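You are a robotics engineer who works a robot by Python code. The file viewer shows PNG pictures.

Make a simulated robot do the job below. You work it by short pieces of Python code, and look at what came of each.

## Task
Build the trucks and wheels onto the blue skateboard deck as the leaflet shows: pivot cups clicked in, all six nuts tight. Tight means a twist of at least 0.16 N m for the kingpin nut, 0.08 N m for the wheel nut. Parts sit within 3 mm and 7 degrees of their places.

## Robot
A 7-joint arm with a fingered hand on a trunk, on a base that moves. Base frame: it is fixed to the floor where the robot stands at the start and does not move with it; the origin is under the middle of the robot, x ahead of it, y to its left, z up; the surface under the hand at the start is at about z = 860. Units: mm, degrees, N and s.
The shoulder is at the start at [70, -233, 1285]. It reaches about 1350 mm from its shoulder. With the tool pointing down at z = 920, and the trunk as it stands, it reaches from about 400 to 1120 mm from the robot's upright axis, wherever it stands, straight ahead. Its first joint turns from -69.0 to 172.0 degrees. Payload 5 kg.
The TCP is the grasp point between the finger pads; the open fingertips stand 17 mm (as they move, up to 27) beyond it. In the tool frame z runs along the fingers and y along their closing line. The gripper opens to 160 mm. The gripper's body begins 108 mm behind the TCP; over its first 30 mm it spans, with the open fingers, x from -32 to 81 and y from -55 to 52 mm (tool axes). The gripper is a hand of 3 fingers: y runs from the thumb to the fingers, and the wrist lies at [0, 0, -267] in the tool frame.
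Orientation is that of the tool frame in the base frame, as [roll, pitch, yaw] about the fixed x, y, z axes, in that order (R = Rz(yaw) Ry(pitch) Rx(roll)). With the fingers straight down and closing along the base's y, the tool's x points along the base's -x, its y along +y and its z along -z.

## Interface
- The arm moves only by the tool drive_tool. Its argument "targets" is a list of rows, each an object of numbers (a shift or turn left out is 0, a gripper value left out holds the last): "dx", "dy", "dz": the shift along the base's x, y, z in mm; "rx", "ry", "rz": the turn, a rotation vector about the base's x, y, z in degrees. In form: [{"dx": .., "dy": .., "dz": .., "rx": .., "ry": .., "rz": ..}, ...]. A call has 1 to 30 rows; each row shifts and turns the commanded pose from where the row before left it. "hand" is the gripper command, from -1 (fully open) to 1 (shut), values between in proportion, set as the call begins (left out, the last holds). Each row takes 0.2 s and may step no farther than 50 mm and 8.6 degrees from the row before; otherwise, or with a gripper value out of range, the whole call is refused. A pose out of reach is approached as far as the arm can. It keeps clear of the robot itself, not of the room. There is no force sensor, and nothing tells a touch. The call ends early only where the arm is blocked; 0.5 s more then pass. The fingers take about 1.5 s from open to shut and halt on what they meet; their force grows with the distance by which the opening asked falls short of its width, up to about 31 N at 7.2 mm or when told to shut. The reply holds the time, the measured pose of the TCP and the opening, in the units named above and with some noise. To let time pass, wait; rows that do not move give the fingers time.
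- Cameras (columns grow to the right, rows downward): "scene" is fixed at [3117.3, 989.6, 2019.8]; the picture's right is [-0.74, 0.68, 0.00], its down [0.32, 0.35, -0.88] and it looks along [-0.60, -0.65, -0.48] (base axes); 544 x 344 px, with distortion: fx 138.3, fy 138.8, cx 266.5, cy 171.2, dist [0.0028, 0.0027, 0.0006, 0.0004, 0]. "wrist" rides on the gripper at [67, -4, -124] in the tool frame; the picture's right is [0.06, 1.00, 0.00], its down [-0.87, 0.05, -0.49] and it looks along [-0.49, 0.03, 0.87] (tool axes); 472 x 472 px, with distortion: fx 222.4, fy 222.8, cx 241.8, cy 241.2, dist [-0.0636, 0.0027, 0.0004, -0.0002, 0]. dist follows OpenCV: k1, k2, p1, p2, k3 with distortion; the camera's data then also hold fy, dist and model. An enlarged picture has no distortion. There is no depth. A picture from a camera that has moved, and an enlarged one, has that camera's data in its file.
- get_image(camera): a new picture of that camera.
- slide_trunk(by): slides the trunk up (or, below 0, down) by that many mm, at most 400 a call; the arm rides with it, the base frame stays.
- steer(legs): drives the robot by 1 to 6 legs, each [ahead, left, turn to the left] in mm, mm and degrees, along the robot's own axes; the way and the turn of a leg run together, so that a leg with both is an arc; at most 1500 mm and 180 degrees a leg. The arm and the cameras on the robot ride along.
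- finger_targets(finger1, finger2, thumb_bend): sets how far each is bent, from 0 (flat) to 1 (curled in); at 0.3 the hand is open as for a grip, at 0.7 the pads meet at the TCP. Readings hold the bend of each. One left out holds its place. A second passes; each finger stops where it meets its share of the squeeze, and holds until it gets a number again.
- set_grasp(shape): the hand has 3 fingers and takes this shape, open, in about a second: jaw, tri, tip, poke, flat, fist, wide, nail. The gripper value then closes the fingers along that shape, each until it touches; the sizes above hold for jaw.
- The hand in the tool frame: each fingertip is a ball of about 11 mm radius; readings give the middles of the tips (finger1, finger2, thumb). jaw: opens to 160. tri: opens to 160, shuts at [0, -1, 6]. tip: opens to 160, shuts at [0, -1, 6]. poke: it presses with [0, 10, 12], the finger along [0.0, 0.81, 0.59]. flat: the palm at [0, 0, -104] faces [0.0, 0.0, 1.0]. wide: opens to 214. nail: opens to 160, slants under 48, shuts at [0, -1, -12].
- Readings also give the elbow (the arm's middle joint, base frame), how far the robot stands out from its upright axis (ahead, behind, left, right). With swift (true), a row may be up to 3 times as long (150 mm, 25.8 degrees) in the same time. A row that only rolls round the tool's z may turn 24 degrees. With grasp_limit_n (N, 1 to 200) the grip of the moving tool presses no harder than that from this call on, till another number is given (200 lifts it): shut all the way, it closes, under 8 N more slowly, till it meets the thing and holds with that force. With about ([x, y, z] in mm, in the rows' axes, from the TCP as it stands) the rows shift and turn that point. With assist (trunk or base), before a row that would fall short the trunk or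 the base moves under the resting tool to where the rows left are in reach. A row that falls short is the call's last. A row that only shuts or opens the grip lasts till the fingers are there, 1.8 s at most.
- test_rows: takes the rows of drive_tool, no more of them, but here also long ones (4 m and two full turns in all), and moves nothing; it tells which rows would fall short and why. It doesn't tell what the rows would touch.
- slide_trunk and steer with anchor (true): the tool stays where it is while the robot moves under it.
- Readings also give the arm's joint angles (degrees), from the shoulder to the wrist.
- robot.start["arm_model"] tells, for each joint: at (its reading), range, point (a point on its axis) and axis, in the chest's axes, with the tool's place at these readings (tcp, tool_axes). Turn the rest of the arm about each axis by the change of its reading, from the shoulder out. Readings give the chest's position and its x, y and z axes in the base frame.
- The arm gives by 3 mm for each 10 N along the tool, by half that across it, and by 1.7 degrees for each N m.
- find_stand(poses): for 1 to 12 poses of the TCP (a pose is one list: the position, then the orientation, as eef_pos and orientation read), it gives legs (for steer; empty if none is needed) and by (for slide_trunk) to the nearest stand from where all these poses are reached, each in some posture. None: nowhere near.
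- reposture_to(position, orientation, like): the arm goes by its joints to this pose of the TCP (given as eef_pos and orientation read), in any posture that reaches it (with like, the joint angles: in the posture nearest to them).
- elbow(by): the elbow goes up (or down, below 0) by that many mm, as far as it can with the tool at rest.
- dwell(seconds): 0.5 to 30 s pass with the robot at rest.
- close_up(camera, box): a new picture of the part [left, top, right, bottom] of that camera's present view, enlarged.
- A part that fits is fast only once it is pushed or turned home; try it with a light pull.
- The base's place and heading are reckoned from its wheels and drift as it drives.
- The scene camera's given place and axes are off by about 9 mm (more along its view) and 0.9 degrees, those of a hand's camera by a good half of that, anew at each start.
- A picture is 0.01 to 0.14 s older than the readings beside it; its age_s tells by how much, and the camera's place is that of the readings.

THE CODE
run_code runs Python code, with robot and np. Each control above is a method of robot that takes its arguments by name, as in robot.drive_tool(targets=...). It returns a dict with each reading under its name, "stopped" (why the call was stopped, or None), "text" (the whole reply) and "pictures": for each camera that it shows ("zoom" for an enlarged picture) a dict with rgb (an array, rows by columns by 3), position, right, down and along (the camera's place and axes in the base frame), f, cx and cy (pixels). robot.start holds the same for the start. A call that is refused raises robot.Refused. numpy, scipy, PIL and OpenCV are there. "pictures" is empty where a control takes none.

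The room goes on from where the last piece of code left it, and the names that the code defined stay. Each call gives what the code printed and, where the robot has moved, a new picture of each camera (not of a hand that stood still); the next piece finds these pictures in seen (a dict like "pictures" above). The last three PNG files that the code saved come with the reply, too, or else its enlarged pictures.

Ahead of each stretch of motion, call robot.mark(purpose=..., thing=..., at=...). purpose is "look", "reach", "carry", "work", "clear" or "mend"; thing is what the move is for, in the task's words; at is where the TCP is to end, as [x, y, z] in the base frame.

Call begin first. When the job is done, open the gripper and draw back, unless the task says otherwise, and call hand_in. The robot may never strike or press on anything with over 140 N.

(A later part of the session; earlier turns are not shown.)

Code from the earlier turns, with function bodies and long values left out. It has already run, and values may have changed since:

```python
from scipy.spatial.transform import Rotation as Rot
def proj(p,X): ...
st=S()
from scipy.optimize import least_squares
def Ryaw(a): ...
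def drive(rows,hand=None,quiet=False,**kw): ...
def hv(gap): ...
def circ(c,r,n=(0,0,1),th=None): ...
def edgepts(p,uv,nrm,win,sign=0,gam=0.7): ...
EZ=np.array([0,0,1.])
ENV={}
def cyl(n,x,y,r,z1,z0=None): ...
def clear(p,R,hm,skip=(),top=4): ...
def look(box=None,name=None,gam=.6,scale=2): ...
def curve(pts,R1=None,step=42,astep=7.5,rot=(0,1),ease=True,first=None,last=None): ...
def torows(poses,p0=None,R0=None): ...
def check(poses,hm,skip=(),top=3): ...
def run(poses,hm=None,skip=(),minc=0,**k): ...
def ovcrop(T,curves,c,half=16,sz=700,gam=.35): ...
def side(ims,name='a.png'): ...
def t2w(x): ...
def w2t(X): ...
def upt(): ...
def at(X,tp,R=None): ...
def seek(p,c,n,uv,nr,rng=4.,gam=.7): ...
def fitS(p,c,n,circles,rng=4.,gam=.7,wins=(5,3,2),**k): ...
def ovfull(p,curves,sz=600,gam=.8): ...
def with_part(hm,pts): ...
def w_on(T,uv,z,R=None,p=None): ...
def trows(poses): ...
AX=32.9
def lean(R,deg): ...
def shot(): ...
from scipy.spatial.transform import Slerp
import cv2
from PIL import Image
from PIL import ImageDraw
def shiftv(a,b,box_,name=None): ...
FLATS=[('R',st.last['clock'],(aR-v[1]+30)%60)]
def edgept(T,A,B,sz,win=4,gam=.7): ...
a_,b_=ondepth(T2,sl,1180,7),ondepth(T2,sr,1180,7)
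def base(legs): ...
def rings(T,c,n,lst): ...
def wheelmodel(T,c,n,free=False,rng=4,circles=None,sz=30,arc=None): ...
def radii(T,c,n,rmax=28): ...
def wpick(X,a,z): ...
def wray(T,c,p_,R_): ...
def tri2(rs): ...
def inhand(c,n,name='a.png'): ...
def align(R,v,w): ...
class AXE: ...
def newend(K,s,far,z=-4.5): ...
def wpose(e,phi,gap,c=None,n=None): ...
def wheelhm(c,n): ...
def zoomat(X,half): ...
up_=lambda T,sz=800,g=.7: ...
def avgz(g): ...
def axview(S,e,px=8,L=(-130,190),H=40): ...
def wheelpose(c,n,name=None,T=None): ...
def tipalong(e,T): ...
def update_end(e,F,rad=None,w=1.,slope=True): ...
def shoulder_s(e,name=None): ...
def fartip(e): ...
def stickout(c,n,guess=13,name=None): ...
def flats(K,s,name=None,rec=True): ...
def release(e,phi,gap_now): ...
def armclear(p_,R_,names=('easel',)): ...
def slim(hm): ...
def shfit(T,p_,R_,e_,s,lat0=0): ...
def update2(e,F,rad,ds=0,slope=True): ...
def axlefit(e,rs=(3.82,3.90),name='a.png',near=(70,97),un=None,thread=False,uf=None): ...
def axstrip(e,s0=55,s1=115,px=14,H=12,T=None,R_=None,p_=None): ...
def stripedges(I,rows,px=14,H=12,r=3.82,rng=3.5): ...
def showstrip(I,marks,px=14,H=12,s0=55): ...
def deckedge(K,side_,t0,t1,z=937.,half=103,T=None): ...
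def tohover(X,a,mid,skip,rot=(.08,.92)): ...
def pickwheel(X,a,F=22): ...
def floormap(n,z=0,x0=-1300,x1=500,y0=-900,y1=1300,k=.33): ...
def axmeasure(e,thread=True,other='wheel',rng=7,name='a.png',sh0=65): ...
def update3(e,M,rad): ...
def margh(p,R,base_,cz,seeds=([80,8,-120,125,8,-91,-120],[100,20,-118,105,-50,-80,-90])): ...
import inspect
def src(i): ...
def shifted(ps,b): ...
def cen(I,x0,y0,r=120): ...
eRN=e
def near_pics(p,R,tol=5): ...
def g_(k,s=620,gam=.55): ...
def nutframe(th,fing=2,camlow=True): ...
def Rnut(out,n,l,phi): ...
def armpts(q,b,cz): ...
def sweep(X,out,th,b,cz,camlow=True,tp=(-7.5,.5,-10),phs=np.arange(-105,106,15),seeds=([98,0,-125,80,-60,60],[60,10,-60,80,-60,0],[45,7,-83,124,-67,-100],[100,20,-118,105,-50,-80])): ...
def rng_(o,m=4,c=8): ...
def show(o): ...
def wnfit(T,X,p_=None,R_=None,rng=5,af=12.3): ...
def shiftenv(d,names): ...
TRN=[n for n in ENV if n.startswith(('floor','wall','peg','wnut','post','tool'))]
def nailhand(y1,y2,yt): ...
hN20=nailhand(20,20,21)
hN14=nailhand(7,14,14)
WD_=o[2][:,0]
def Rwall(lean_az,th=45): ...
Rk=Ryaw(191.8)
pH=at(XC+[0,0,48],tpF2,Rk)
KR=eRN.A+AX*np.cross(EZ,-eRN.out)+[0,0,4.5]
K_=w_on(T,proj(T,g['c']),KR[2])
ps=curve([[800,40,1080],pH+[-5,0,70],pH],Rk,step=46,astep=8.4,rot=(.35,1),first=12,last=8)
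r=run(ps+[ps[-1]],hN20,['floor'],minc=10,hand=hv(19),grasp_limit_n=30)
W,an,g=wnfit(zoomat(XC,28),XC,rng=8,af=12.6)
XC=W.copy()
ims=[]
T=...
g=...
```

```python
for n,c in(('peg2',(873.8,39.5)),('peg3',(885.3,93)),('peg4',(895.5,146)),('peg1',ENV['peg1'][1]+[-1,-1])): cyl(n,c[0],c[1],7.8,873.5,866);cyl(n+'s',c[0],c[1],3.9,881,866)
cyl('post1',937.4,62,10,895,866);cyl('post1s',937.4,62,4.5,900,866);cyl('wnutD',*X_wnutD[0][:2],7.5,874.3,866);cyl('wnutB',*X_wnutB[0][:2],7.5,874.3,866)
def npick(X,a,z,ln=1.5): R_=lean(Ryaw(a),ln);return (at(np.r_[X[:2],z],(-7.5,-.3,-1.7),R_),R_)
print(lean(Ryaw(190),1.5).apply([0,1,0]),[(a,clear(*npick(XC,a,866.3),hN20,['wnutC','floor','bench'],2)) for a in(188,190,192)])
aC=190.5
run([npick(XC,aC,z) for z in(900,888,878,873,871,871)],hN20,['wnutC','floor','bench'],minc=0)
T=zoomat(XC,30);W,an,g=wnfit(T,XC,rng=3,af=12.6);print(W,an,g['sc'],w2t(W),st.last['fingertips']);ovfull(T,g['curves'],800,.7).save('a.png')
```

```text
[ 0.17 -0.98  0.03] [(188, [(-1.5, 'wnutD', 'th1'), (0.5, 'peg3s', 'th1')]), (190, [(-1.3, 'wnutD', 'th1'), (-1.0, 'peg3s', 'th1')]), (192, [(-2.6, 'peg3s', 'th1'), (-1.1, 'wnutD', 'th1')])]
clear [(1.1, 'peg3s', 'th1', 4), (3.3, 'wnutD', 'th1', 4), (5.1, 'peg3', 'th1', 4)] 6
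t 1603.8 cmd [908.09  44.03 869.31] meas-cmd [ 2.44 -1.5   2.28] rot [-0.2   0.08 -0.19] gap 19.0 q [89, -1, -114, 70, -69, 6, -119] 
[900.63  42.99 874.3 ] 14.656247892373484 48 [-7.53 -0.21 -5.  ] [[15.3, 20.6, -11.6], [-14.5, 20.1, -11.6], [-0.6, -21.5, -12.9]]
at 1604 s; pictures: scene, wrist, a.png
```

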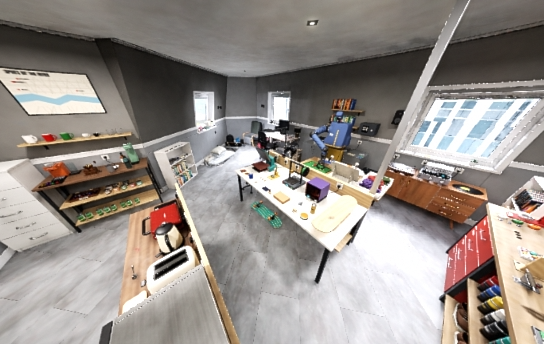

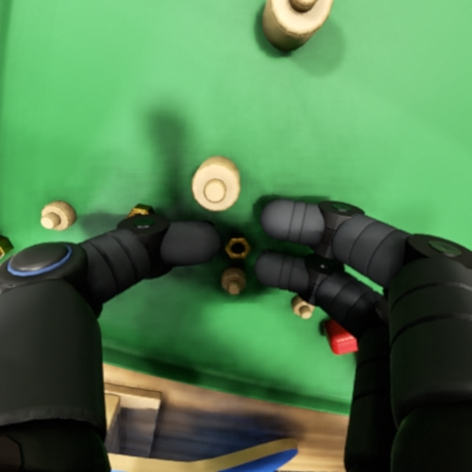

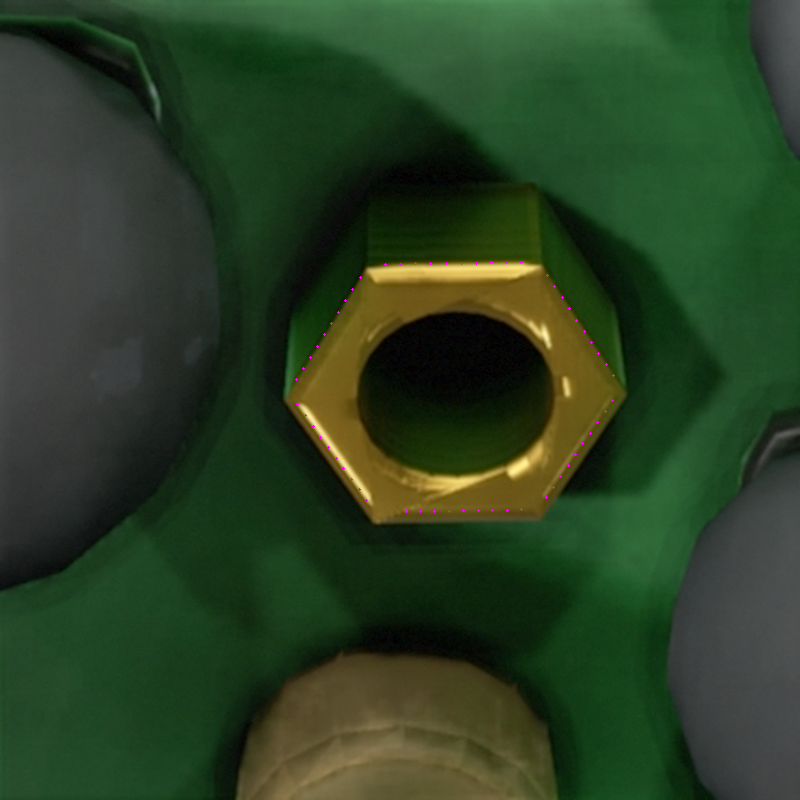

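```python
drive(torows([npick(XC,aC,z) for z in(867.5,865.3,864.4)]),hand=1,grasp_limit_n=6,quiet=True);print(st.last['fingertips'],st.last['clock'])
drive([dict(dz=0)]*4,quiet=True);look();print(st.last['fingertips'],st.m-st.p)
T=zoomat(XC,30);ovfull(T,[],700,.6).save('a.png')
```

```text
[[14.5, 7.7, -12.3], [-15.5, 13.2, -11.8], [0.3, -16.2, -14.4]] 1604.9
[[14.9, 8.5, -13.1], [-14.8, 12.3, -10.4], [0.1, -15.0, -12.9]] [ 2.37 -3.63  2.16]
at 1606 s; pictures: scene, wrist, a.png
```

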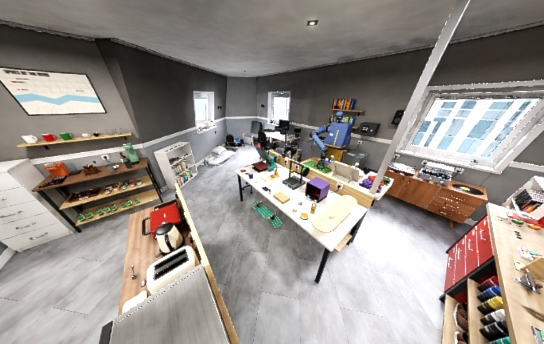

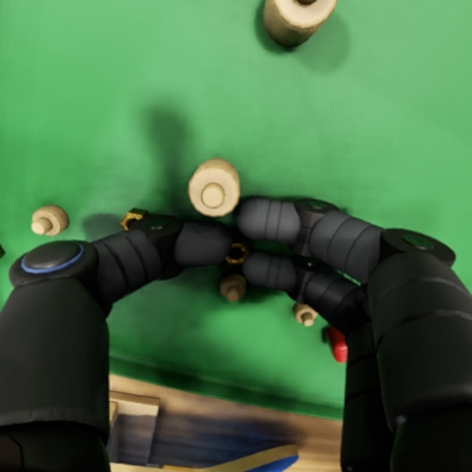

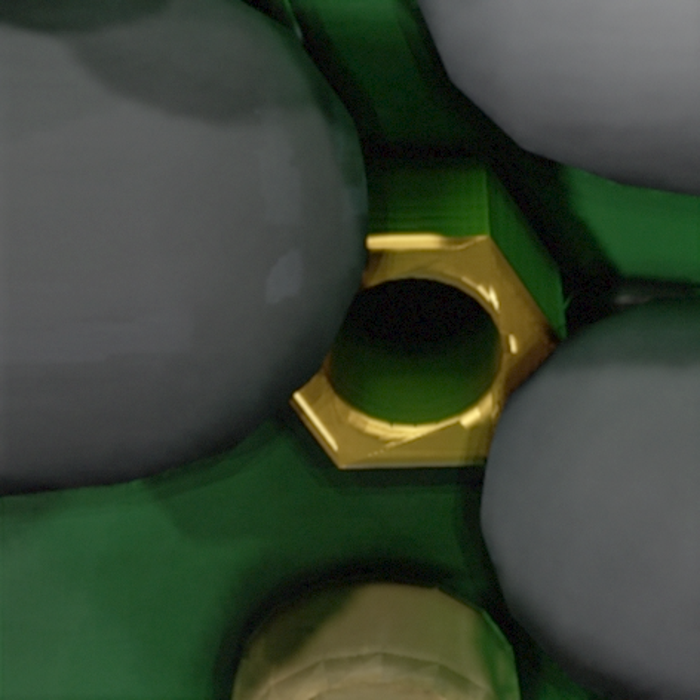

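```python
o=ENV['wallL'];XW=o[1]+WD_*-122;XW[2]=881.5
robot.mark(purpose='carry',thing='wheel nut',at=list(map(float,XW)))
drive([dict(dz=5),dict(dz=8),dict(dz=8)],quiet=True);look();print(st.last['fingertips'],st.m-st.p)
T=zoomat(t2w([-7.5,0,-8]),30);ovfull(T,[],700,.6).save('a.png')
```

```text
[[14.9, 8.5, -13.1], [-14.8, 12.3, -10.4], [0.1, -15.0, -12.9]] [ 2.98 -3.69  1.96]
at 1607 s; pictures: scene, wrist, a.png
```

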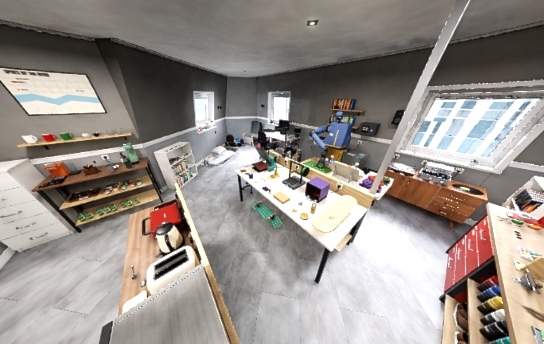

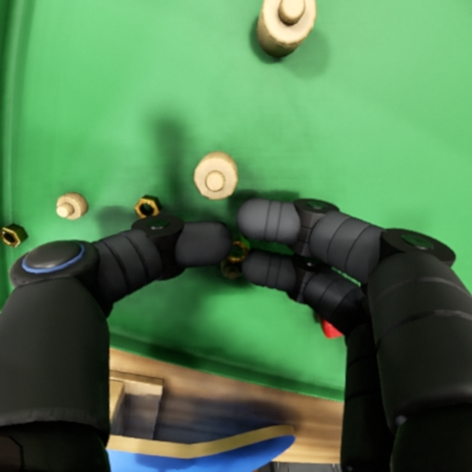

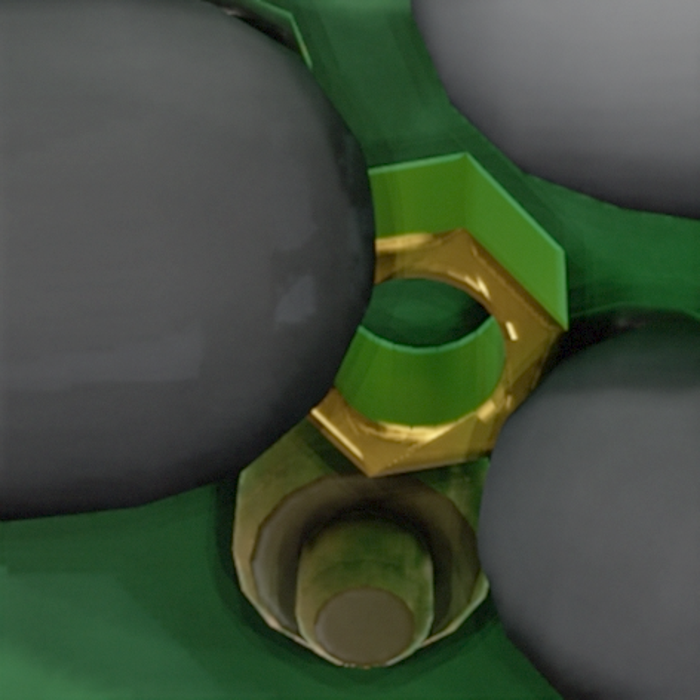

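```python
def nutmodel(c,n,a,af=13.,h=8.,rb=4.3):
    """edge points, their tangents and kinds; c: middle of the face toward the hand, n: toward the hand, a: a flat's normal"""
    b=np.cross(n,a);P=[];D=[];K=[];N=[]
    for k in range(6):
        t=np.radians(60*k);u=np.cos(t)*a+np.sin(t)*b;v=np.cross(n,u)
        for s in np.linspace(-.75,.75,9):
            for z,kk in((0,0),(h,1)): P.append(c-n*z+u*af/2+v*s*af/2*np.tan(np.pi/6));D.append(v);K.append(kk);N.append(u)
    for t in np.linspace(0,2*np.pi,48,endpoint=False):
        u=np.cos(t)*a+np.sin(t)*b
        for z,kk in((0,2),(h,3)): P.append(c-n*z+u*rb);D.append(np.cross(n,u));K.append(kk);N.append(u)
    return map(np.array,(P,D,K,N))
def visible(P,o,tips=None,r=11.4):
    m=np.ones(len(P),bool)
    for t in (st.last['fingertips'] if tips is None else tips):
        t=np.array(t);d=P-o;L=np.linalg.norm(d,axis=1);d=d/L[:,None];s=np.minimum(d@(t-o),L);m&=np.linalg.norm(o+d*s[:,None]-t,axis=1)>r
    return m
def nutpose(c,n,a,T=None,name=None,wins=(9,6,4,2.5),sz=.4,sn=12.,tips=None,occl=11.4,seekr=2.5):
    T=T or zoomat(t2w(c-3*n),28);o=np.array(T['position']);c=np.array(c,float);n=np.array(n,float)/np.linalg.norm(n);a=a-n*(a@n);a/=np.linalg.norm(a);c0=c.copy();n0=n.copy();v0=(c-o)/np.linalg.norm(c-o)
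    def pts(c,n,a):
        P,D,K,N=nutmodel(c,n,a);v=o-P;v/=np.linalg.norm(v,axis=1)[:,None];face=(v*N).sum(1);X=P+v*(8/(v@n))[:,None];thru=np.linalg.norm(X-c,axis=1)<4.1
        return P,D,visible(P,o,tips,occl)&((K==0)|(K==2)|((K==1)&(face>.12))|((K==3)&thru))
    def nrm(P,D): uv=proj(T,P);t=proj(T,P+D*.1)-uv;nr=np.c_[t[:,1],-t[:,0]];return uv,nr/np.linalg.norm(nr,axis=1)[:,None]
    if seekr: P,D,m=pts(c,n,a);c=seek(T,c,n,*nrm(P[m],D[m]),seekr)
    for w in wins:
        P,D,m=pts(c,n,a);uv,nr=nrm(P[m],D[m]);E,ok=edgepts(T,uv,nr,w,0,.6);Q=P[m][ok]-c;E=E[ok];nr=nr[ok]
        def f(x):
            R_=Rot.from_rotvec(x[3:]);return np.r_[((proj(T,c+x[:3]+R_.apply(Q))-E)*nr).sum(1),(c+x[:3]-c0)@v0/sz*.7,(R_.apply(n)-n0)/np.radians(sn)]
        s=least_squares(f,np.zeros(6),loss='cauchy',f_scale=1.2,x_scale=[1,1,1,.1,.1,.1]);R_=Rot.from_rotvec(s.x[3:]);c=c+s.x[:3];n=R_.apply(n);a=R_.apply(a)
    P,D,m=pts(c,n,a);res=np.median(abs(s.fun));sc_=int((abs(s.fun[:-4])<1.2).sum())
    if name: ovcrop(T,[proj(T,P[m])],c-3*n,12,700,.6).save(name)
    return dict(c=c,n=n,a=a,res=res,sc=sc_,N=int(m.sum()),T=T,uv=proj(T,P[m]))
def nutbest(c,n,name='a.png',angs=range(0,60,10),**k):
    T=k.pop('T',None) or zoomat(t2w(c-3*n),28);a0=np.cross(n,[0,1.,0]);a0/=np.linalg.norm(a0);gs=[]
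    for t in angs:
        try: gs.append(nutpose(c,n,Rot.from_rotvec(n*t,degrees=True).apply(a0),T=T,**k))
        except Exception as ex: pass
    g=max(gs,key=lambda g:g['sc']);print('nut',g['c'].round(2),g['n'].round(3),'world axis',st.R.apply(g['n']).round(3),'fit',g['sc'],'/',g['N'],round(g['res'],2))
    if name: ovcrop(T,[g['uv']],g['c']-3*g['n'],12,700,.6).save(name)
    return g
gN=nutbest(np.array([-7.5,-.5,-9.7]),np.array([0,0,-1.]));print(np.degrees(np.arctan2(*st.R.apply(gN['a'])[1::-1]))%60)
```

```text
nut [-7.76 -1.   -9.31] [ 0.02 -0.02 -1.  ] world axis [0.01 0.04 1.  ] fit 76 / 90 0.28
25.92204679905305
at 1607 s; pictures: a.png
```

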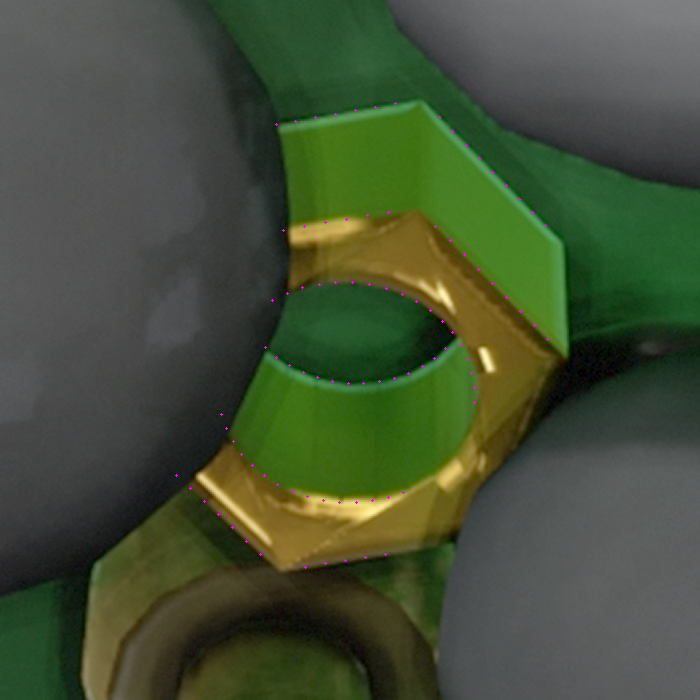

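```python
del ENV['wnutC']
def wallpose(g,X,flat,z):
    """nut's underside at X+z, upright, a flat's normal along azimuth flat (mod 60), nearest to the present yaw"""
    R_=align(st.R,g['n'],EZ);d=(flat-np.degrees(np.arctan2(*R_.apply(g['a'])[1::-1]))+30)%60-30;R_=Rot.from_euler('z',d,degrees=True)*R_
    return (at(X+[0,0,z],g['c']-8*g['n'],R_),R_)
WAZ=np.degrees(np.arctan2(WD_[1],WD_[0]));print(WAZ,XW)
P1=wallpose(gN,XW,WAZ+90,14);hNn=with_part(hN14,[(*(gN['c']-4*gN['n']),7)])
ps=curve([st.p+[-2,4,25],[868,130,925],P1[0]+[2,-6,10],P1[0]],P1[1],step=40,first=10,last=6)
run(ps+[ps[-1]],hNn,['floor','bench'],minc=3)
T=zoomat(XW,55);ovfull(T,[proj(T,np.array([w2t(XW+WD_*s+np.cross(EZ,WD_)*d) for s in np.arange(-40,41,2)])) for d in(-2,2)],900,.6).save('a.png')
```

```text
-10.899999999999999 [830.57 210.36 881.5 ]
clear [(5.1, 'post1', 'nail', 0), (9.9, 'post1s', 'f12', 0), (11.0, 'wallL', 'part', 7)] 9
t 1609.5 cmd [838.55 210.01 894.34] meas-cmd [ 2.37 -1.85  3.75] rot [-0.45  0.24 -0.22] gap 3.1 q [90, -13, -112, 67, -69, 8, -102]
at 1610 s; pictures: scene, wrist, a.png
```

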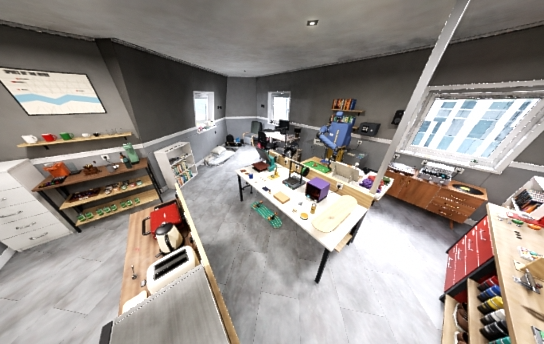

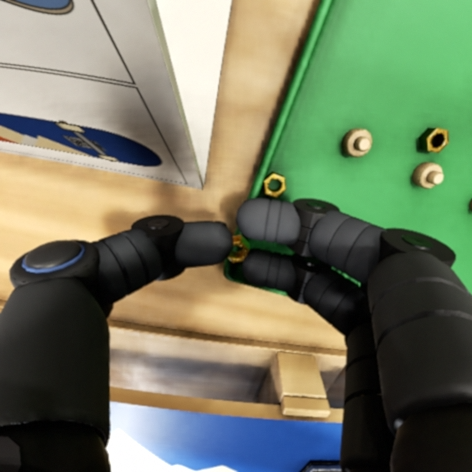

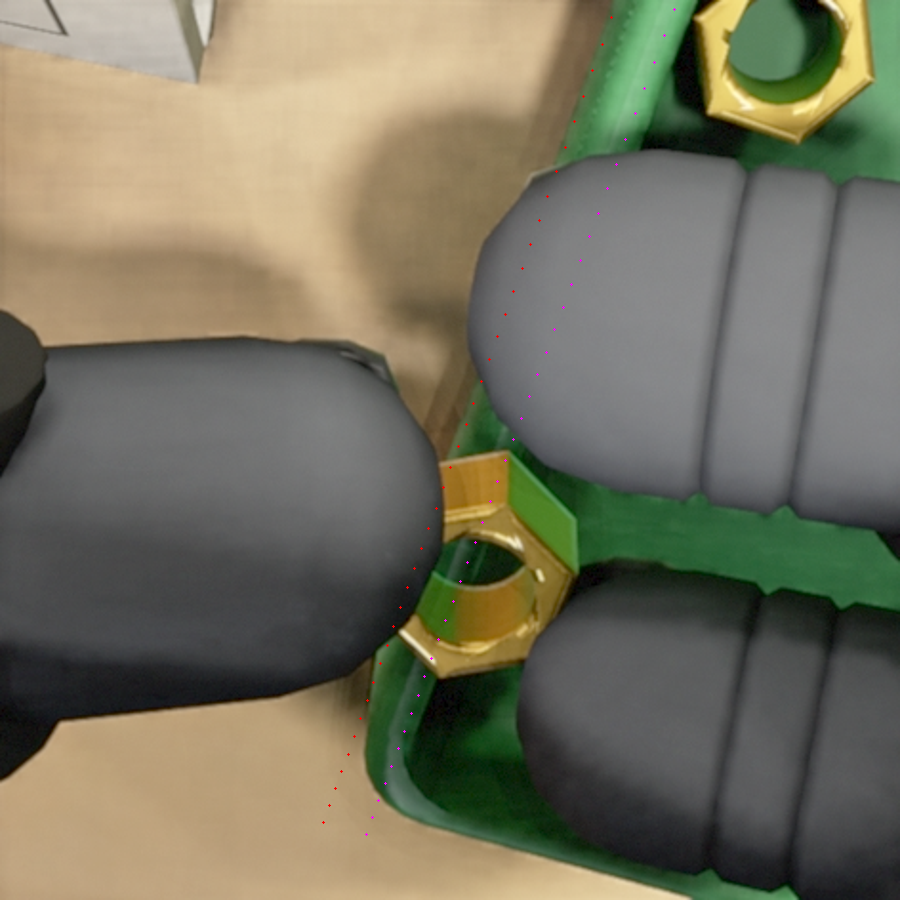

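```python
def wallstrip(X,D,s0=-35,s1=95,px=8,H=14):
    T=zoomat(X+D*(s0+s1)/2,(s1-s0)*.62);Nn=np.cross(EZ,D);U,V=np.meshgrid(np.arange(s0,s1,1/px),np.arange(H,-H,-1/px));P=X+U.reshape(-1,1)*D+V.reshape(-1,1)*Nn
    uv=proj(T,st.R.inv().apply(P-st.p)).astype(np.float32).reshape(*U.shape,2);I=(cv2.remap(T['rgb'].astype(np.float32),uv[...,0],uv[...,1],cv2.INTER_CUBIC).clip(0,255)/255.)**.6
    im=Image.fromarray((255*I).astype(np.uint8));dr=ImageDraw.Draw(im)
    for d in(-2,0,2):
        for x in range(0,im.size[0],10): dr.point((x,(H-d)*px),fill=(255,0,0))
    for s in range(int(s0//10+1)*10,int(s1),10): dr.text(((s-s0)*px,0),str(s),fill=(255,255,0))
    cam=t2w(T['position'])-X;print('camera along, across, up',cam@D,cam@Nn,cam[2]);return im,I
im,I=wallstrip(XW,WD_,px=13);im.save('a.png')
for s in(30,50,70,88):
    c=int((s+35)*13);pr=I[:,c-15:c+15].mean(1);gr=np.linalg.norm(np.gradient(cv2.GaussianBlur(pr,(0,0),1),axis=0),axis=1);k=[i for i in range(2,len(gr)-2) if gr[i]==gr[i-2:i+3].max() and gr[i]>.012];print(s,[(round(14-i/13,2),round(float(gr[i]),3)) for i in k])
gN=nutpose(gN['c'],gN['n'],gN['a']);print(gN['c'],gN['n'],gN['sc'])
```

```text
camera along, across, up 62.32333517307691 15.997705880903458 130.16802196907724
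30 [(5.38, 0.027), (1.0, 0.02), (-0.85, 0.016), (-1.46, 0.015), (-2.46, 0.035), (-3.08, 0.048), (-12.08, 0.013)]
50 [(5.31, 0.038), (3.77, 0.012), (2.31, 0.023), (0.92, 0.032), (0.08, 0.02), (-1.0, 0.018), (-2.85, 0.04), (-3.38, 0.014), (-4.62, 0.016)]
70 [(13.54, 0.015), (13.15, 0.015), (5.31, 0.043), (3.62, 0.013), (2.23, 0.029), (0.85, 0.037), (-0.08, 0.021), (-1.15, 0.017), (-2.92, 0.038), (-3.38, 0.018), (-4.69, 0.016)]
88 []
[-7.68 -1.01 -9.38] [ 0.02 -0.02 -1.  ] 76
at 1610 s; pictures: a.png
```

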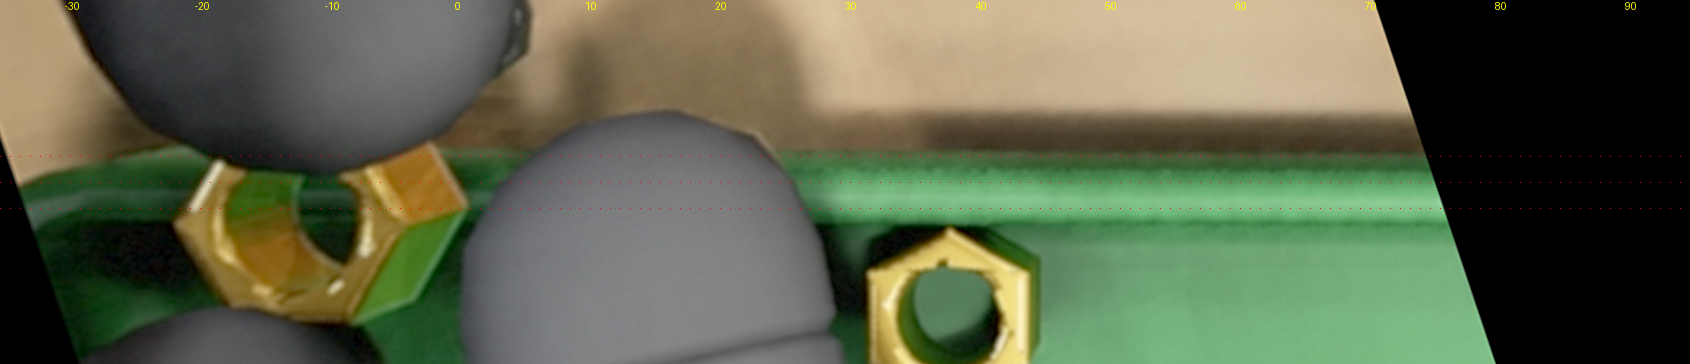

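```python
WN_=np.cross(EZ,WD_);XW=XW-1.05*WN_
run([wallpose(gN,XW,WAZ+90,z) for z in(8,3.5,1,-.2,-.8,-.8)],hNn,['floor','bench','wallL'],minc=2)
def walledges(X,D,ss=(32,45,60)):
    im,I=wallstrip(X,D,s0=-20,s1=70,px=13);o=[]
    for s in ss:
        c=int((s+20)*13);pr=I[:,c-15:c+15].mean(1);gr=np.linalg.norm(np.gradient(cv2.GaussianBlur(pr,(0,0),1),axis=0),axis=1);k=[i for i in range(2,len(gr)-2) if gr[i]==gr[i-2:i+3].max() and gr[i]>.02 and abs(14-i/13)<5];print(s,[(round(14-i/13,2),round(float(gr[i]),3)) for i in k])
    return im
walledges(XW,WD_).save('a.png');g2=nutpose(gN['c'],gN['n'],gN['a'],name='b.png');print(g2['c'],g2['n'],g2['sc'],'underside - wall',(t2w(g2['c']-8*g2['n'])-XW)@np.c_[WD_,WN_,EZ])
```

```text
clear [(8.0, 'wnutB', 'f12', 4), (16.1, 'easel', 'th2', 4), (23.4, 'wallN', 'f22', 4)] 6
t 1610.9 cmd [838.26 208.94 879.46] meas-cmd [ 1.36 -1.93  2.33] rot [-0.43  0.13  0.09] gap 3.2 q [89, -13, -113, 66, -68, 7, -103] 
camera along, across, up 62.566919151917084 15.584235068724483 115.17346823534615
32 [(0.31, 0.027), (-1.62, 0.037)]
45 [(3.77, 0.053), (2.38, 0.058), (1.54, 0.03), (-1.15, 0.043), (-1.54, 0.047), (-3.92, 0.035)]
60 []
[-7.67 -1.01 -9.44] [ 0.03 -0.02 -1.  ] 73 underside - wall [-0.06 -0.02 -0.74]
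at 1611 s; pictures: scene, wrist, a.png, b.png
```

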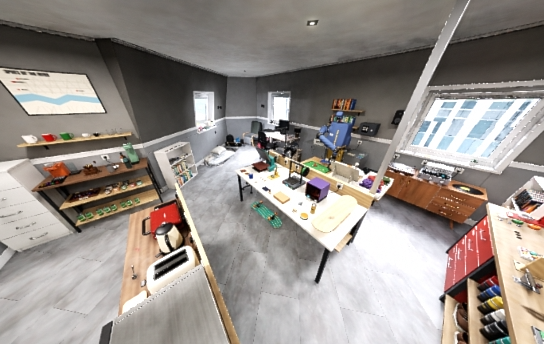

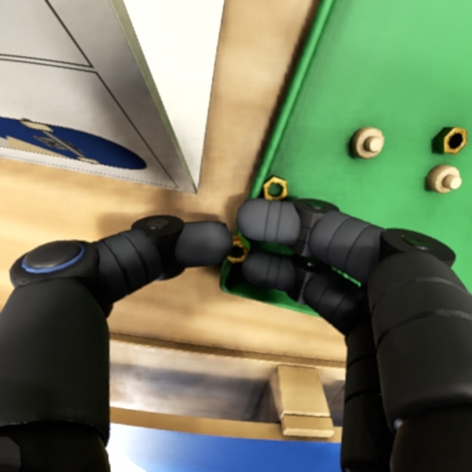

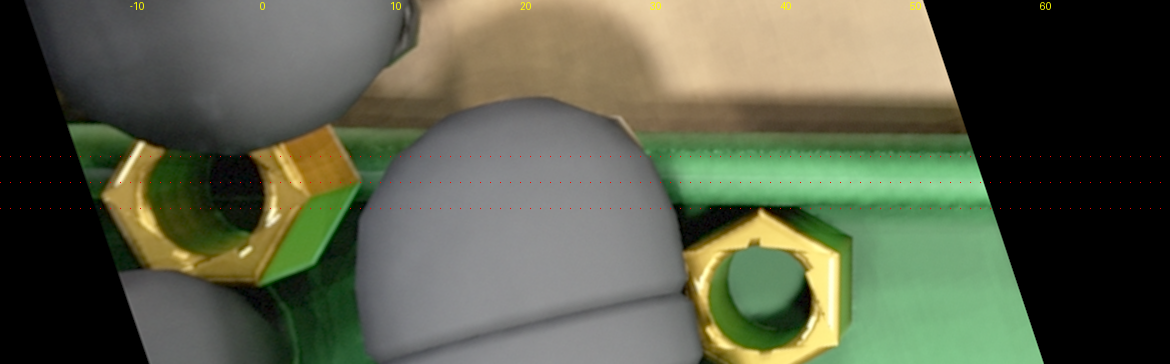

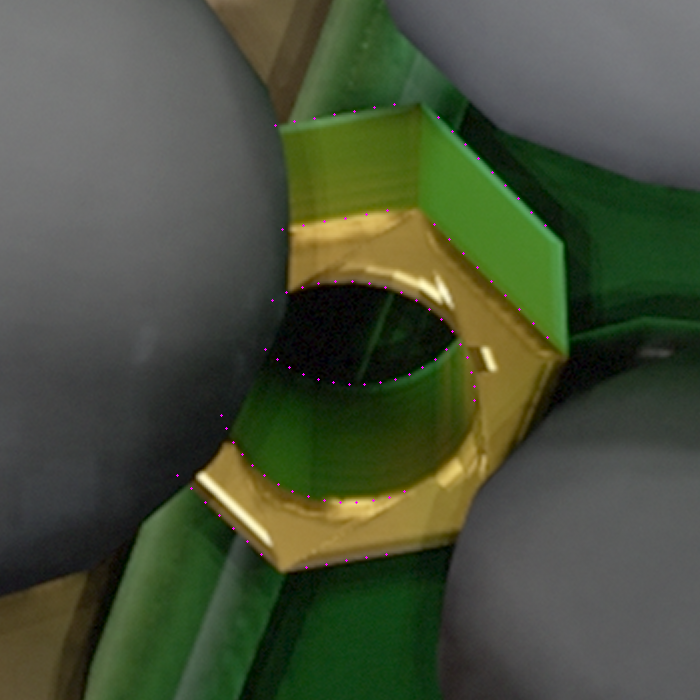

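```python
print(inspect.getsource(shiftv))
XW=XW+.42*WN_;a_=shot()
run([wallpose(gN,XW,WAZ+90,z) for z in(-1.6,-2.1,-2.1)]);b_=shot();print(shiftv(a_,b_))
g2=nutpose(gN['c'],gN['n'],gN['a'],name='b.png');print(g2['c'],g2['n'],g2['sc']);walledges(XW,WD_,(45,)).save('a.png')
```

```text
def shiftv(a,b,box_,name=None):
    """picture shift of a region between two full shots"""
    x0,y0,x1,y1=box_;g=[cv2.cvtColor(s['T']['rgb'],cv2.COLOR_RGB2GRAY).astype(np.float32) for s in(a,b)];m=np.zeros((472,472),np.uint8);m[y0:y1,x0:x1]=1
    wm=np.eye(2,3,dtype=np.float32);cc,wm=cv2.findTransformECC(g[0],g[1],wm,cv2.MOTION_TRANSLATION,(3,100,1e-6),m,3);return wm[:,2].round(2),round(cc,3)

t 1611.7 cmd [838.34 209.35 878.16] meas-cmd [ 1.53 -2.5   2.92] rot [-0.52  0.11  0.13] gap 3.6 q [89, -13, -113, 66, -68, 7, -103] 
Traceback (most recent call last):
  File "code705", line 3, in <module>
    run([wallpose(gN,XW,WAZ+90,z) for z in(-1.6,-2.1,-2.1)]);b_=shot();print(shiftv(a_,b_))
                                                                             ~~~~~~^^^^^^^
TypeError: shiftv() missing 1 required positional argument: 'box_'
at 1612 s; pictures: scene, wrist, 5058_zoom.png, 5062_zoom.png
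```

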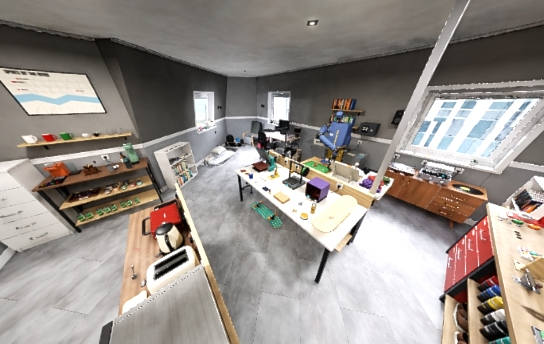

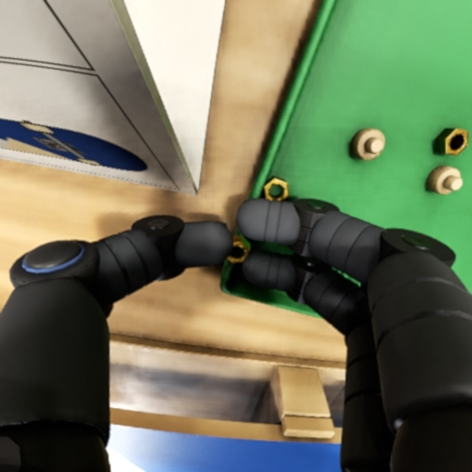

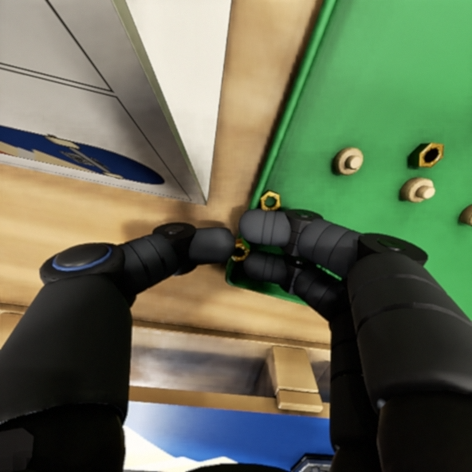

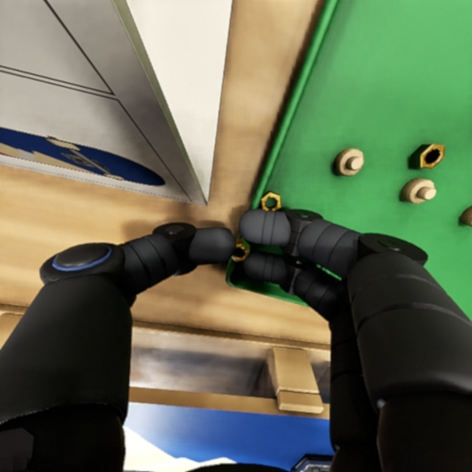

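```python
def handshift(a,b,boxes,zs):
    """shift of the hand from shot a to shot b, by patches of known height"""
    rowsA=[];rhs=[]
    for bx,z in zip(boxes,zs):
        d,cc=shiftv(a,b,bx);uv=np.array([(bx[0]+bx[2])/2,(bx[1]+bx[3])/2]);X=w_on(b['T'],uv,z);f=lambda s:proj(b['T'],st.R.inv().apply(X-s-st.p));J=np.array([f(e_)-f(np.zeros(3)) for e_ in np.eye(3)]).T;rowsA.append(J);rhs.append(d)
    return np.linalg.lstsq(np.vstack(rowsA),np.concatenate(rhs),rcond=None)[0].round(2)
print(handshift(a_,b_,[(330,142,370,182),(408,138,452,172),(255,188,286,208),(365,372,405,400) if 0 else (265,345,325,410),(150,165,212,205)],[874,872,872,930,866]),b_['p']-a_['p'])
g2=nutpose(gN['c'],gN['n'],gN['a'],name='b.png');print(g2['c'],g2['n'],g2['sc']);walledges(XW,WD_,(45,)).save('a.png')
```

```text
[ 0.48  0.52 -0.36] [ 0.08  0.41 -1.3 ]
[-7.74 -0.9  -9.63] [ 0.03 -0.04 -1.  ] 68
camera along, across, up 62.566919151917084 15.584235068724483 113.87346823534608
45 [(3.31, 0.051), (1.92, 0.051), (1.08, 0.028), (-1.69, 0.038), (-2.0, 0.041), (-4.38, 0.031)]
at 1612 s; pictures: b.png, a.png
```

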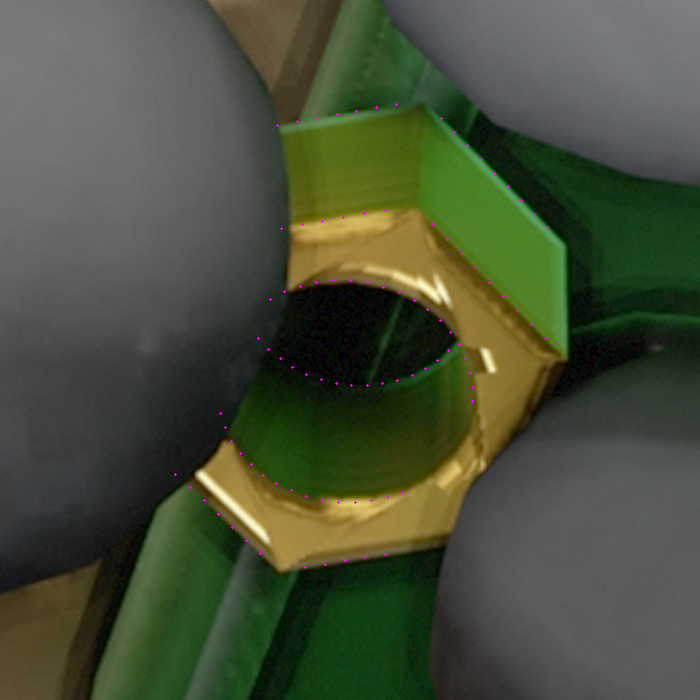

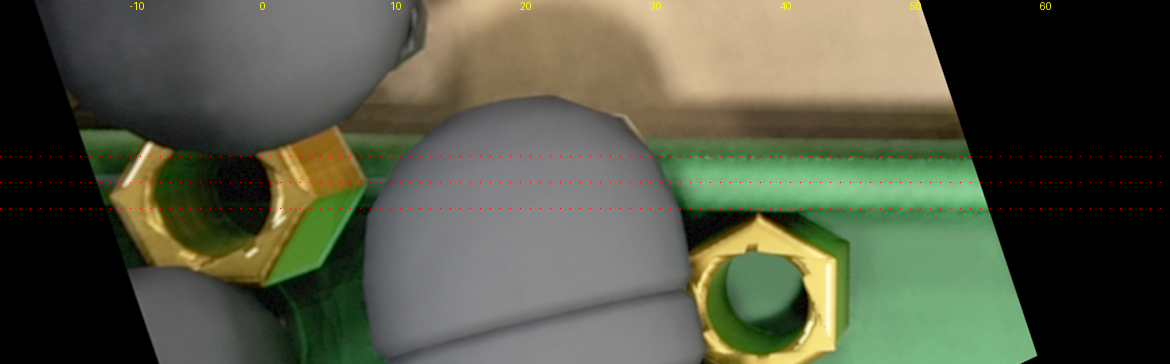

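```python
XW[2]=880.6;robot.mark(purpose='clear',thing='wheel nut',at=list(map(float,st.p+[0,0,2])))
drive([dict(dz=0)]*2,hand=hv(23),quiet=True);print(st.last['fingertips'],st.last['clock'])
look();g2=nutpose(gN['c'],gN['n'],gN['a'],name='b.png');print(g2['c'],st.R.apply(g2['n']),g2['sc'],g2['N'],'underside - wall',(t2w(g2['c']-8*g2['n'])-XW)@np.c_[WD_,WN_,EZ],np.degrees(np.arctan2(*st.R.apply(g2['a'])[1::-1]))%60)
```

```text
[[15.1, 21.6, -12.1], [-15.0, 21.5, -10.7], [0.3, -24.6, -12.7]] 1613.4
[ -8.05  -0.6  -11.66] [ 0.01 -0.01  1.  ] 122 136 underside - wall [-0.41 -0.52  1.07] 16.896050185250232
at 1613 s; pictures: scene, wrist, b.png
```

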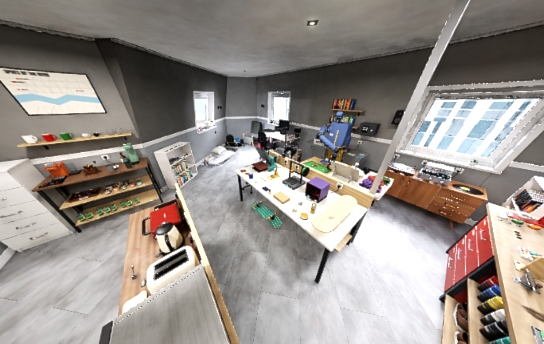

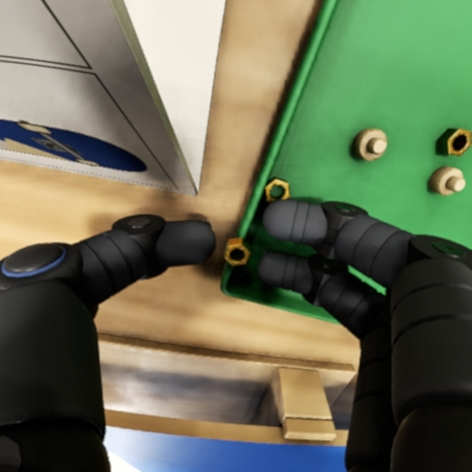

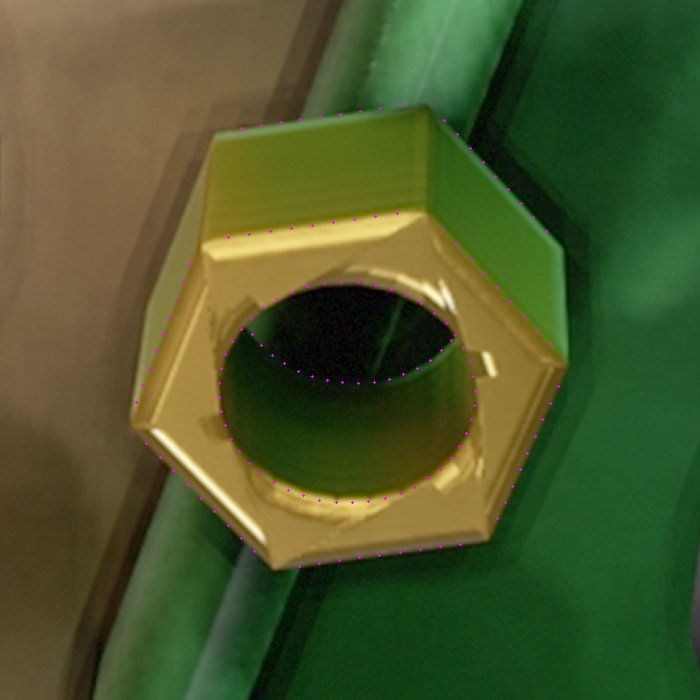

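```python
uP=np.array([-15,27.9,2.1]);uP/=np.linalg.norm(uP);tpM=np.array([-7.5,-.65,-12.25])
def nutframe(th,fing=2,camlow=True):
    z=EZ-uP*(EZ@uP);z/=np.linalg.norm(z);w=np.cross(uP,z);w*=np.sign(w[0]);t=np.radians(th)
    return uP,-z*np.cos(t)+w*np.sin(t),-(z*np.sin(t)+w*np.cos(t))
XN=t2w(g2['c']);anN=np.degrees(np.arctan2(*st.R.apply(g2['a'])[1::-1]))%60;XN[2]=889.3;print(XN,anN)
def tiltpath(XN,az,th=45,hz=-2.7,n=7):
    R1=Rwall(az,th);sl=Slerp([0,1],Rot.concatenate([st.R,R1]));m0=t2w(tpM);m1=XN+[0,0,hz];us=(1-np.cos(np.linspace(0,np.pi,n+1)[1:]))/2*.5+np.linspace(0,1,n+1)[1:]*.5
    return [(at(m0+(m1-m0)*u+[0,0,3.2*np.sin(np.pi*u)],tpM,sl(u)),sl(u)) for u in us]
cyl('wnut',XN[0],XN[1],7.3,XN[2],XN[2]-8);o=ENV['wallL'];ENV['wallL']=('box',o[1]+WN_*((XW-o[1])@WN_),o[2],o[3])
hN23=nailhand(22,22,24);ps=tiltpath(XN,anN+150,n=8);print(check(ps,hN23,[],6))
robot.mark(purpose='reach',thing='wheel nut',at=list(map(float,ps[-1][0])))
r=run(ps+[ps[-1]],hN23,['wallL'],minc=1.5);print(r['elbow'])
g3=nutbest(w2t(XN),upt(),seekr=4);print((t2w(g3['c'])-XN)@np.c_[WD_,WN_,EZ],np.degrees(np.arctan2(*st.R.apply(g3['a'])[1::-1]))%60)
```

```text
[830.06 209.26 889.3 ] 16.896050185250232
[(5.3, 'wallL', 'nail', 0), (5.3, 'wnut', 'f22', 7), (5.4, 'bench', 'th1', 7), (5.7, 'wnutB', 'f12', 0), (8.9, 'floor', 'nail', 7), (12.7, 'easel', 'th2', 7)]
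clear [(5.3, 'wnut', 'f22', 7), (5.4, 'bench', 'th1', 7), (5.7, 'wnutB', 'f12', 0)] 9
t 1615.6 cmd [843.86 208.27 882.71] meas-cmd [ 3.11 -3.07  1.2 ] rot [0.36 0.58 0.34] gap 23.3 q [86, -24, -120, 73, -84, -36, -89] 
[654.4, -78.5, 1359.1]
nut [ -6.71  -1.92 -16.81] [ 0.59  0.36 -0.72] world axis [-0.01  0.01  1.  ] fit 118 / 138 0.29
[-3.01  1.91  0.52] 16.658240045411986
at 1616 s; pictures: scene, wrist, a.png
```

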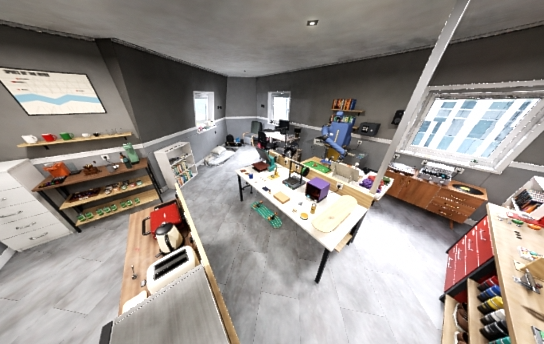

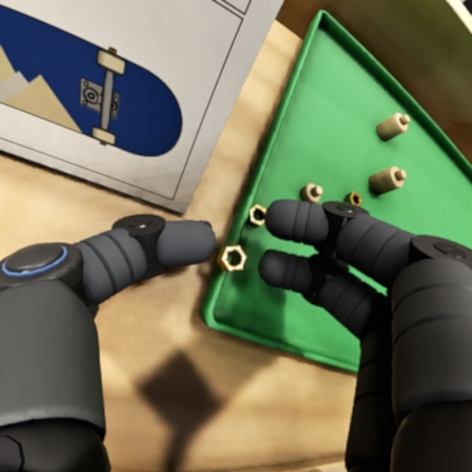

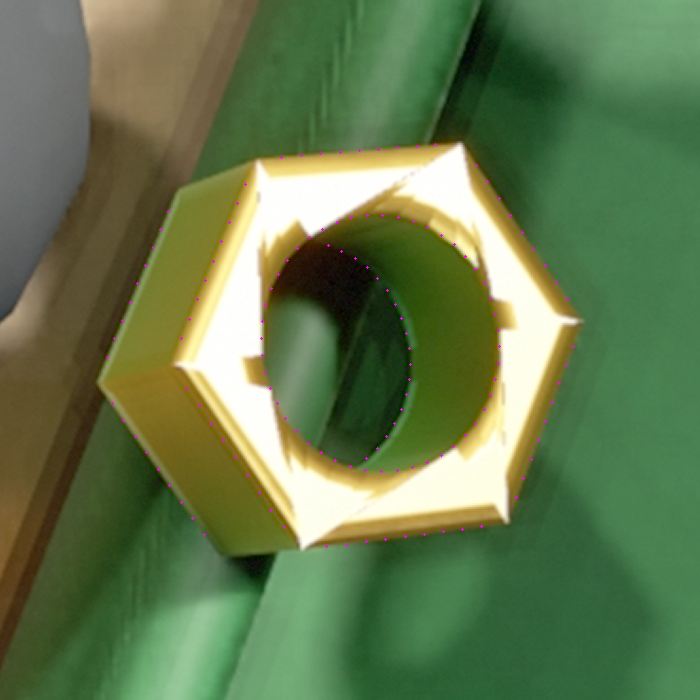

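```python
g=g3
for i in range(4): g=nutpose(g['c'],g['n'],g['a'],T=g3['T'],sz=3,seekr=0,wins=(4,2.5))
h_=g2
for i in range(4): h_=nutpose(h_['c'],h_['n'],h_['a'],T=g2['T'],sz=3,seekr=0,wins=(4,2.5))
print('now',g['c'],(t2w(g['c'])-XN)@np.c_[WD_,WN_,EZ],g['sc'],'before',h_['c'],h_['sc'])
X1=t2w(g3['c']);P=(at(X1+[0,0,-2.7],tpM,st.R),st.R);print(P[0]-st.p,trows([P]))
```

```text
now [ -6.71  -1.92 -16.81] [-3.01  1.91  0.52] 116 before [ -8.04  -0.6  -11.68] 122
[-2.6   2.44  0.52] would fall short: row 1 (row 1: joint 2, 5 at its end (1 is at the shoulder); short by 6.0 mm and 1.0 degrees; another posture of the arm reaches the last pose; with assist the robot looks for a place from which the rows are in reach)
fingertips at the last pose, as now bent (base frame): [[849.0, 195.0, 910.0], [828.0, 185.0, 892.0], [834.0, 233.0, 884.0]]
at 1616 s; pictures: scene, wrist
```

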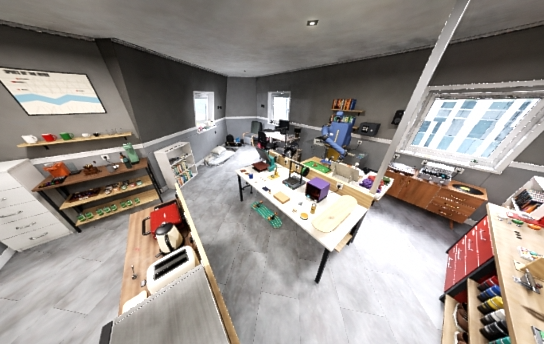

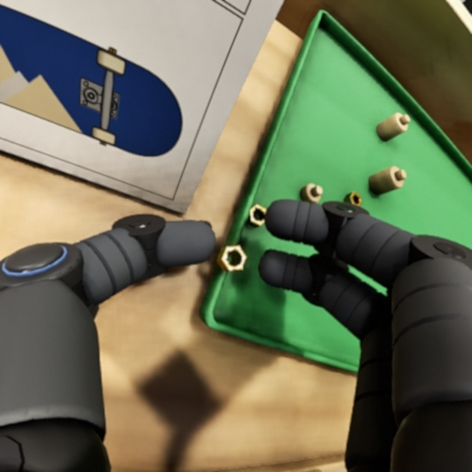

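```python
for th_ in(44,43,42,41,40):
    R_=Rwall(anN+150,th_);P=(at(X1+[0,0,-2.9],tpM,R_),R_);t=trows([P]);print(th_,t[:90])
    if t.startswith('every'): break
th_-=1;R_=Rwall(anN+150,th_);P=(at(X1+[0,0,-2.9],tpM,R_),R_)
run([P,P],hN23,['wallL','wnut'],minc=1.5)
g3=nutpose(w2t(X1),upt(),st.R.inv().apply([np.cos(np.radians(anN)),np.sin(np.radians(anN)),0]),name='a.png',seekr=3);print(g3['sc'],'top - tips middle',(t2w(g3['c'])-t2w(tpM))@np.c_[WD_,WN_,EZ],st.last['fingertips'])
```

```text
44 every row is in reach
fingertips at the last pose, as now bent (base frame): [[849.0, 195.
clear [(5.7, 'bench', 'th1', 0), (9.0, 'floor', 'nail', 0), (13.5, 'easel', 'th2', 0)] 2
t 1616.1 cmd [841.13 210.75 882.55] meas-cmd [ 3.82 -2.19  1.08] rot [-0.13  0.07 -0.11] gap 23.3 q [86, -24, -119, 72, -84, -34, -90] 
116 top - tips middle [-0.46 -1.06  2.47] [[15.1, 21.6, -12.1], [-15.0, 21.5, -10.7], [0.3, -24.6, -12.7]]
at 1616 s; pictures: scene, wrist, a.png
```

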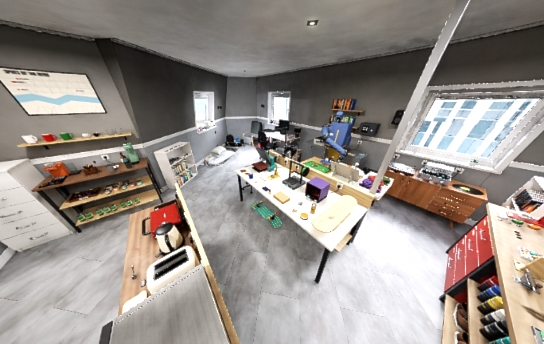

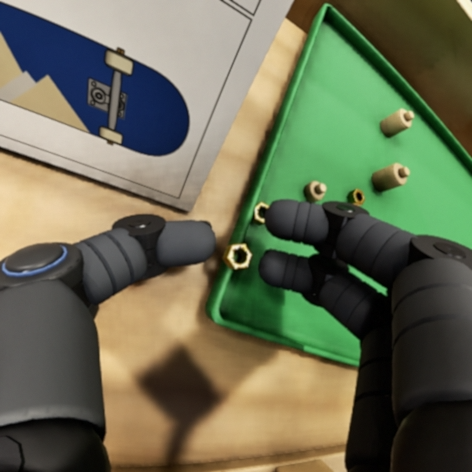

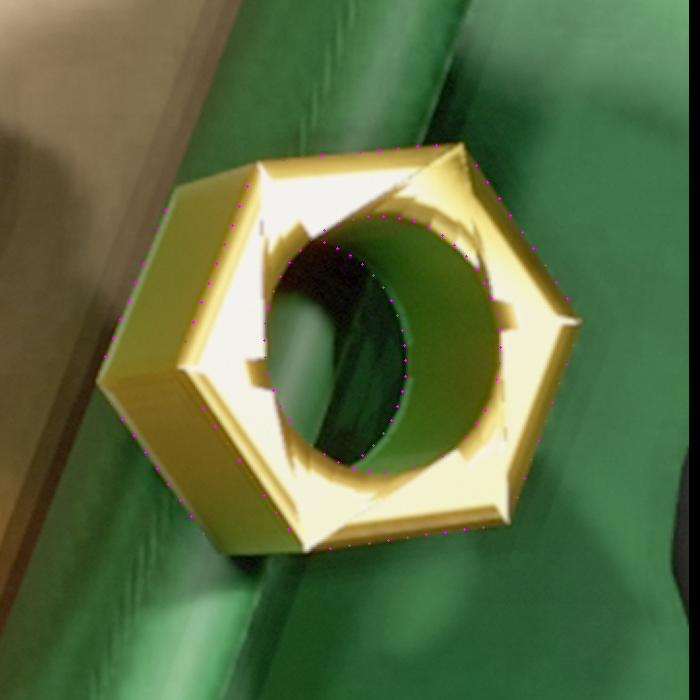

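```python
P=(st.p-1.0*WN_-.4*WD_+[0,0,-.3],st.R)
drive(torows([P])+[dict(dz=0)]*3,hand=hv(14),quiet=True);look();print(st.last['fingertips'],st.last['clock'])
g3=nutpose(g3['c']+st.R.inv().apply(1.0*WN_),g3['n'],g3['a'],name='a.png',seekr=2);tp_=np.array(st.last['fingertips']);print(g3['sc'],'top - tips middle',(t2w(g3['c'])-t2w((tp_[1]+tp_[2])/2))@np.c_[WD_,WN_,EZ],st.R.apply(g3['n']))
```

```text
[[15.2, 17.9, -12.5], [-15.4, 18.3, -13.2], [0.0, -20.1, -14.5]] 1617.4
117 top - tips middle [ 1.44 -0.29  1.92] [-0.  0.  1.]
at 1617 s; pictures: scene, wrist, a.png
```

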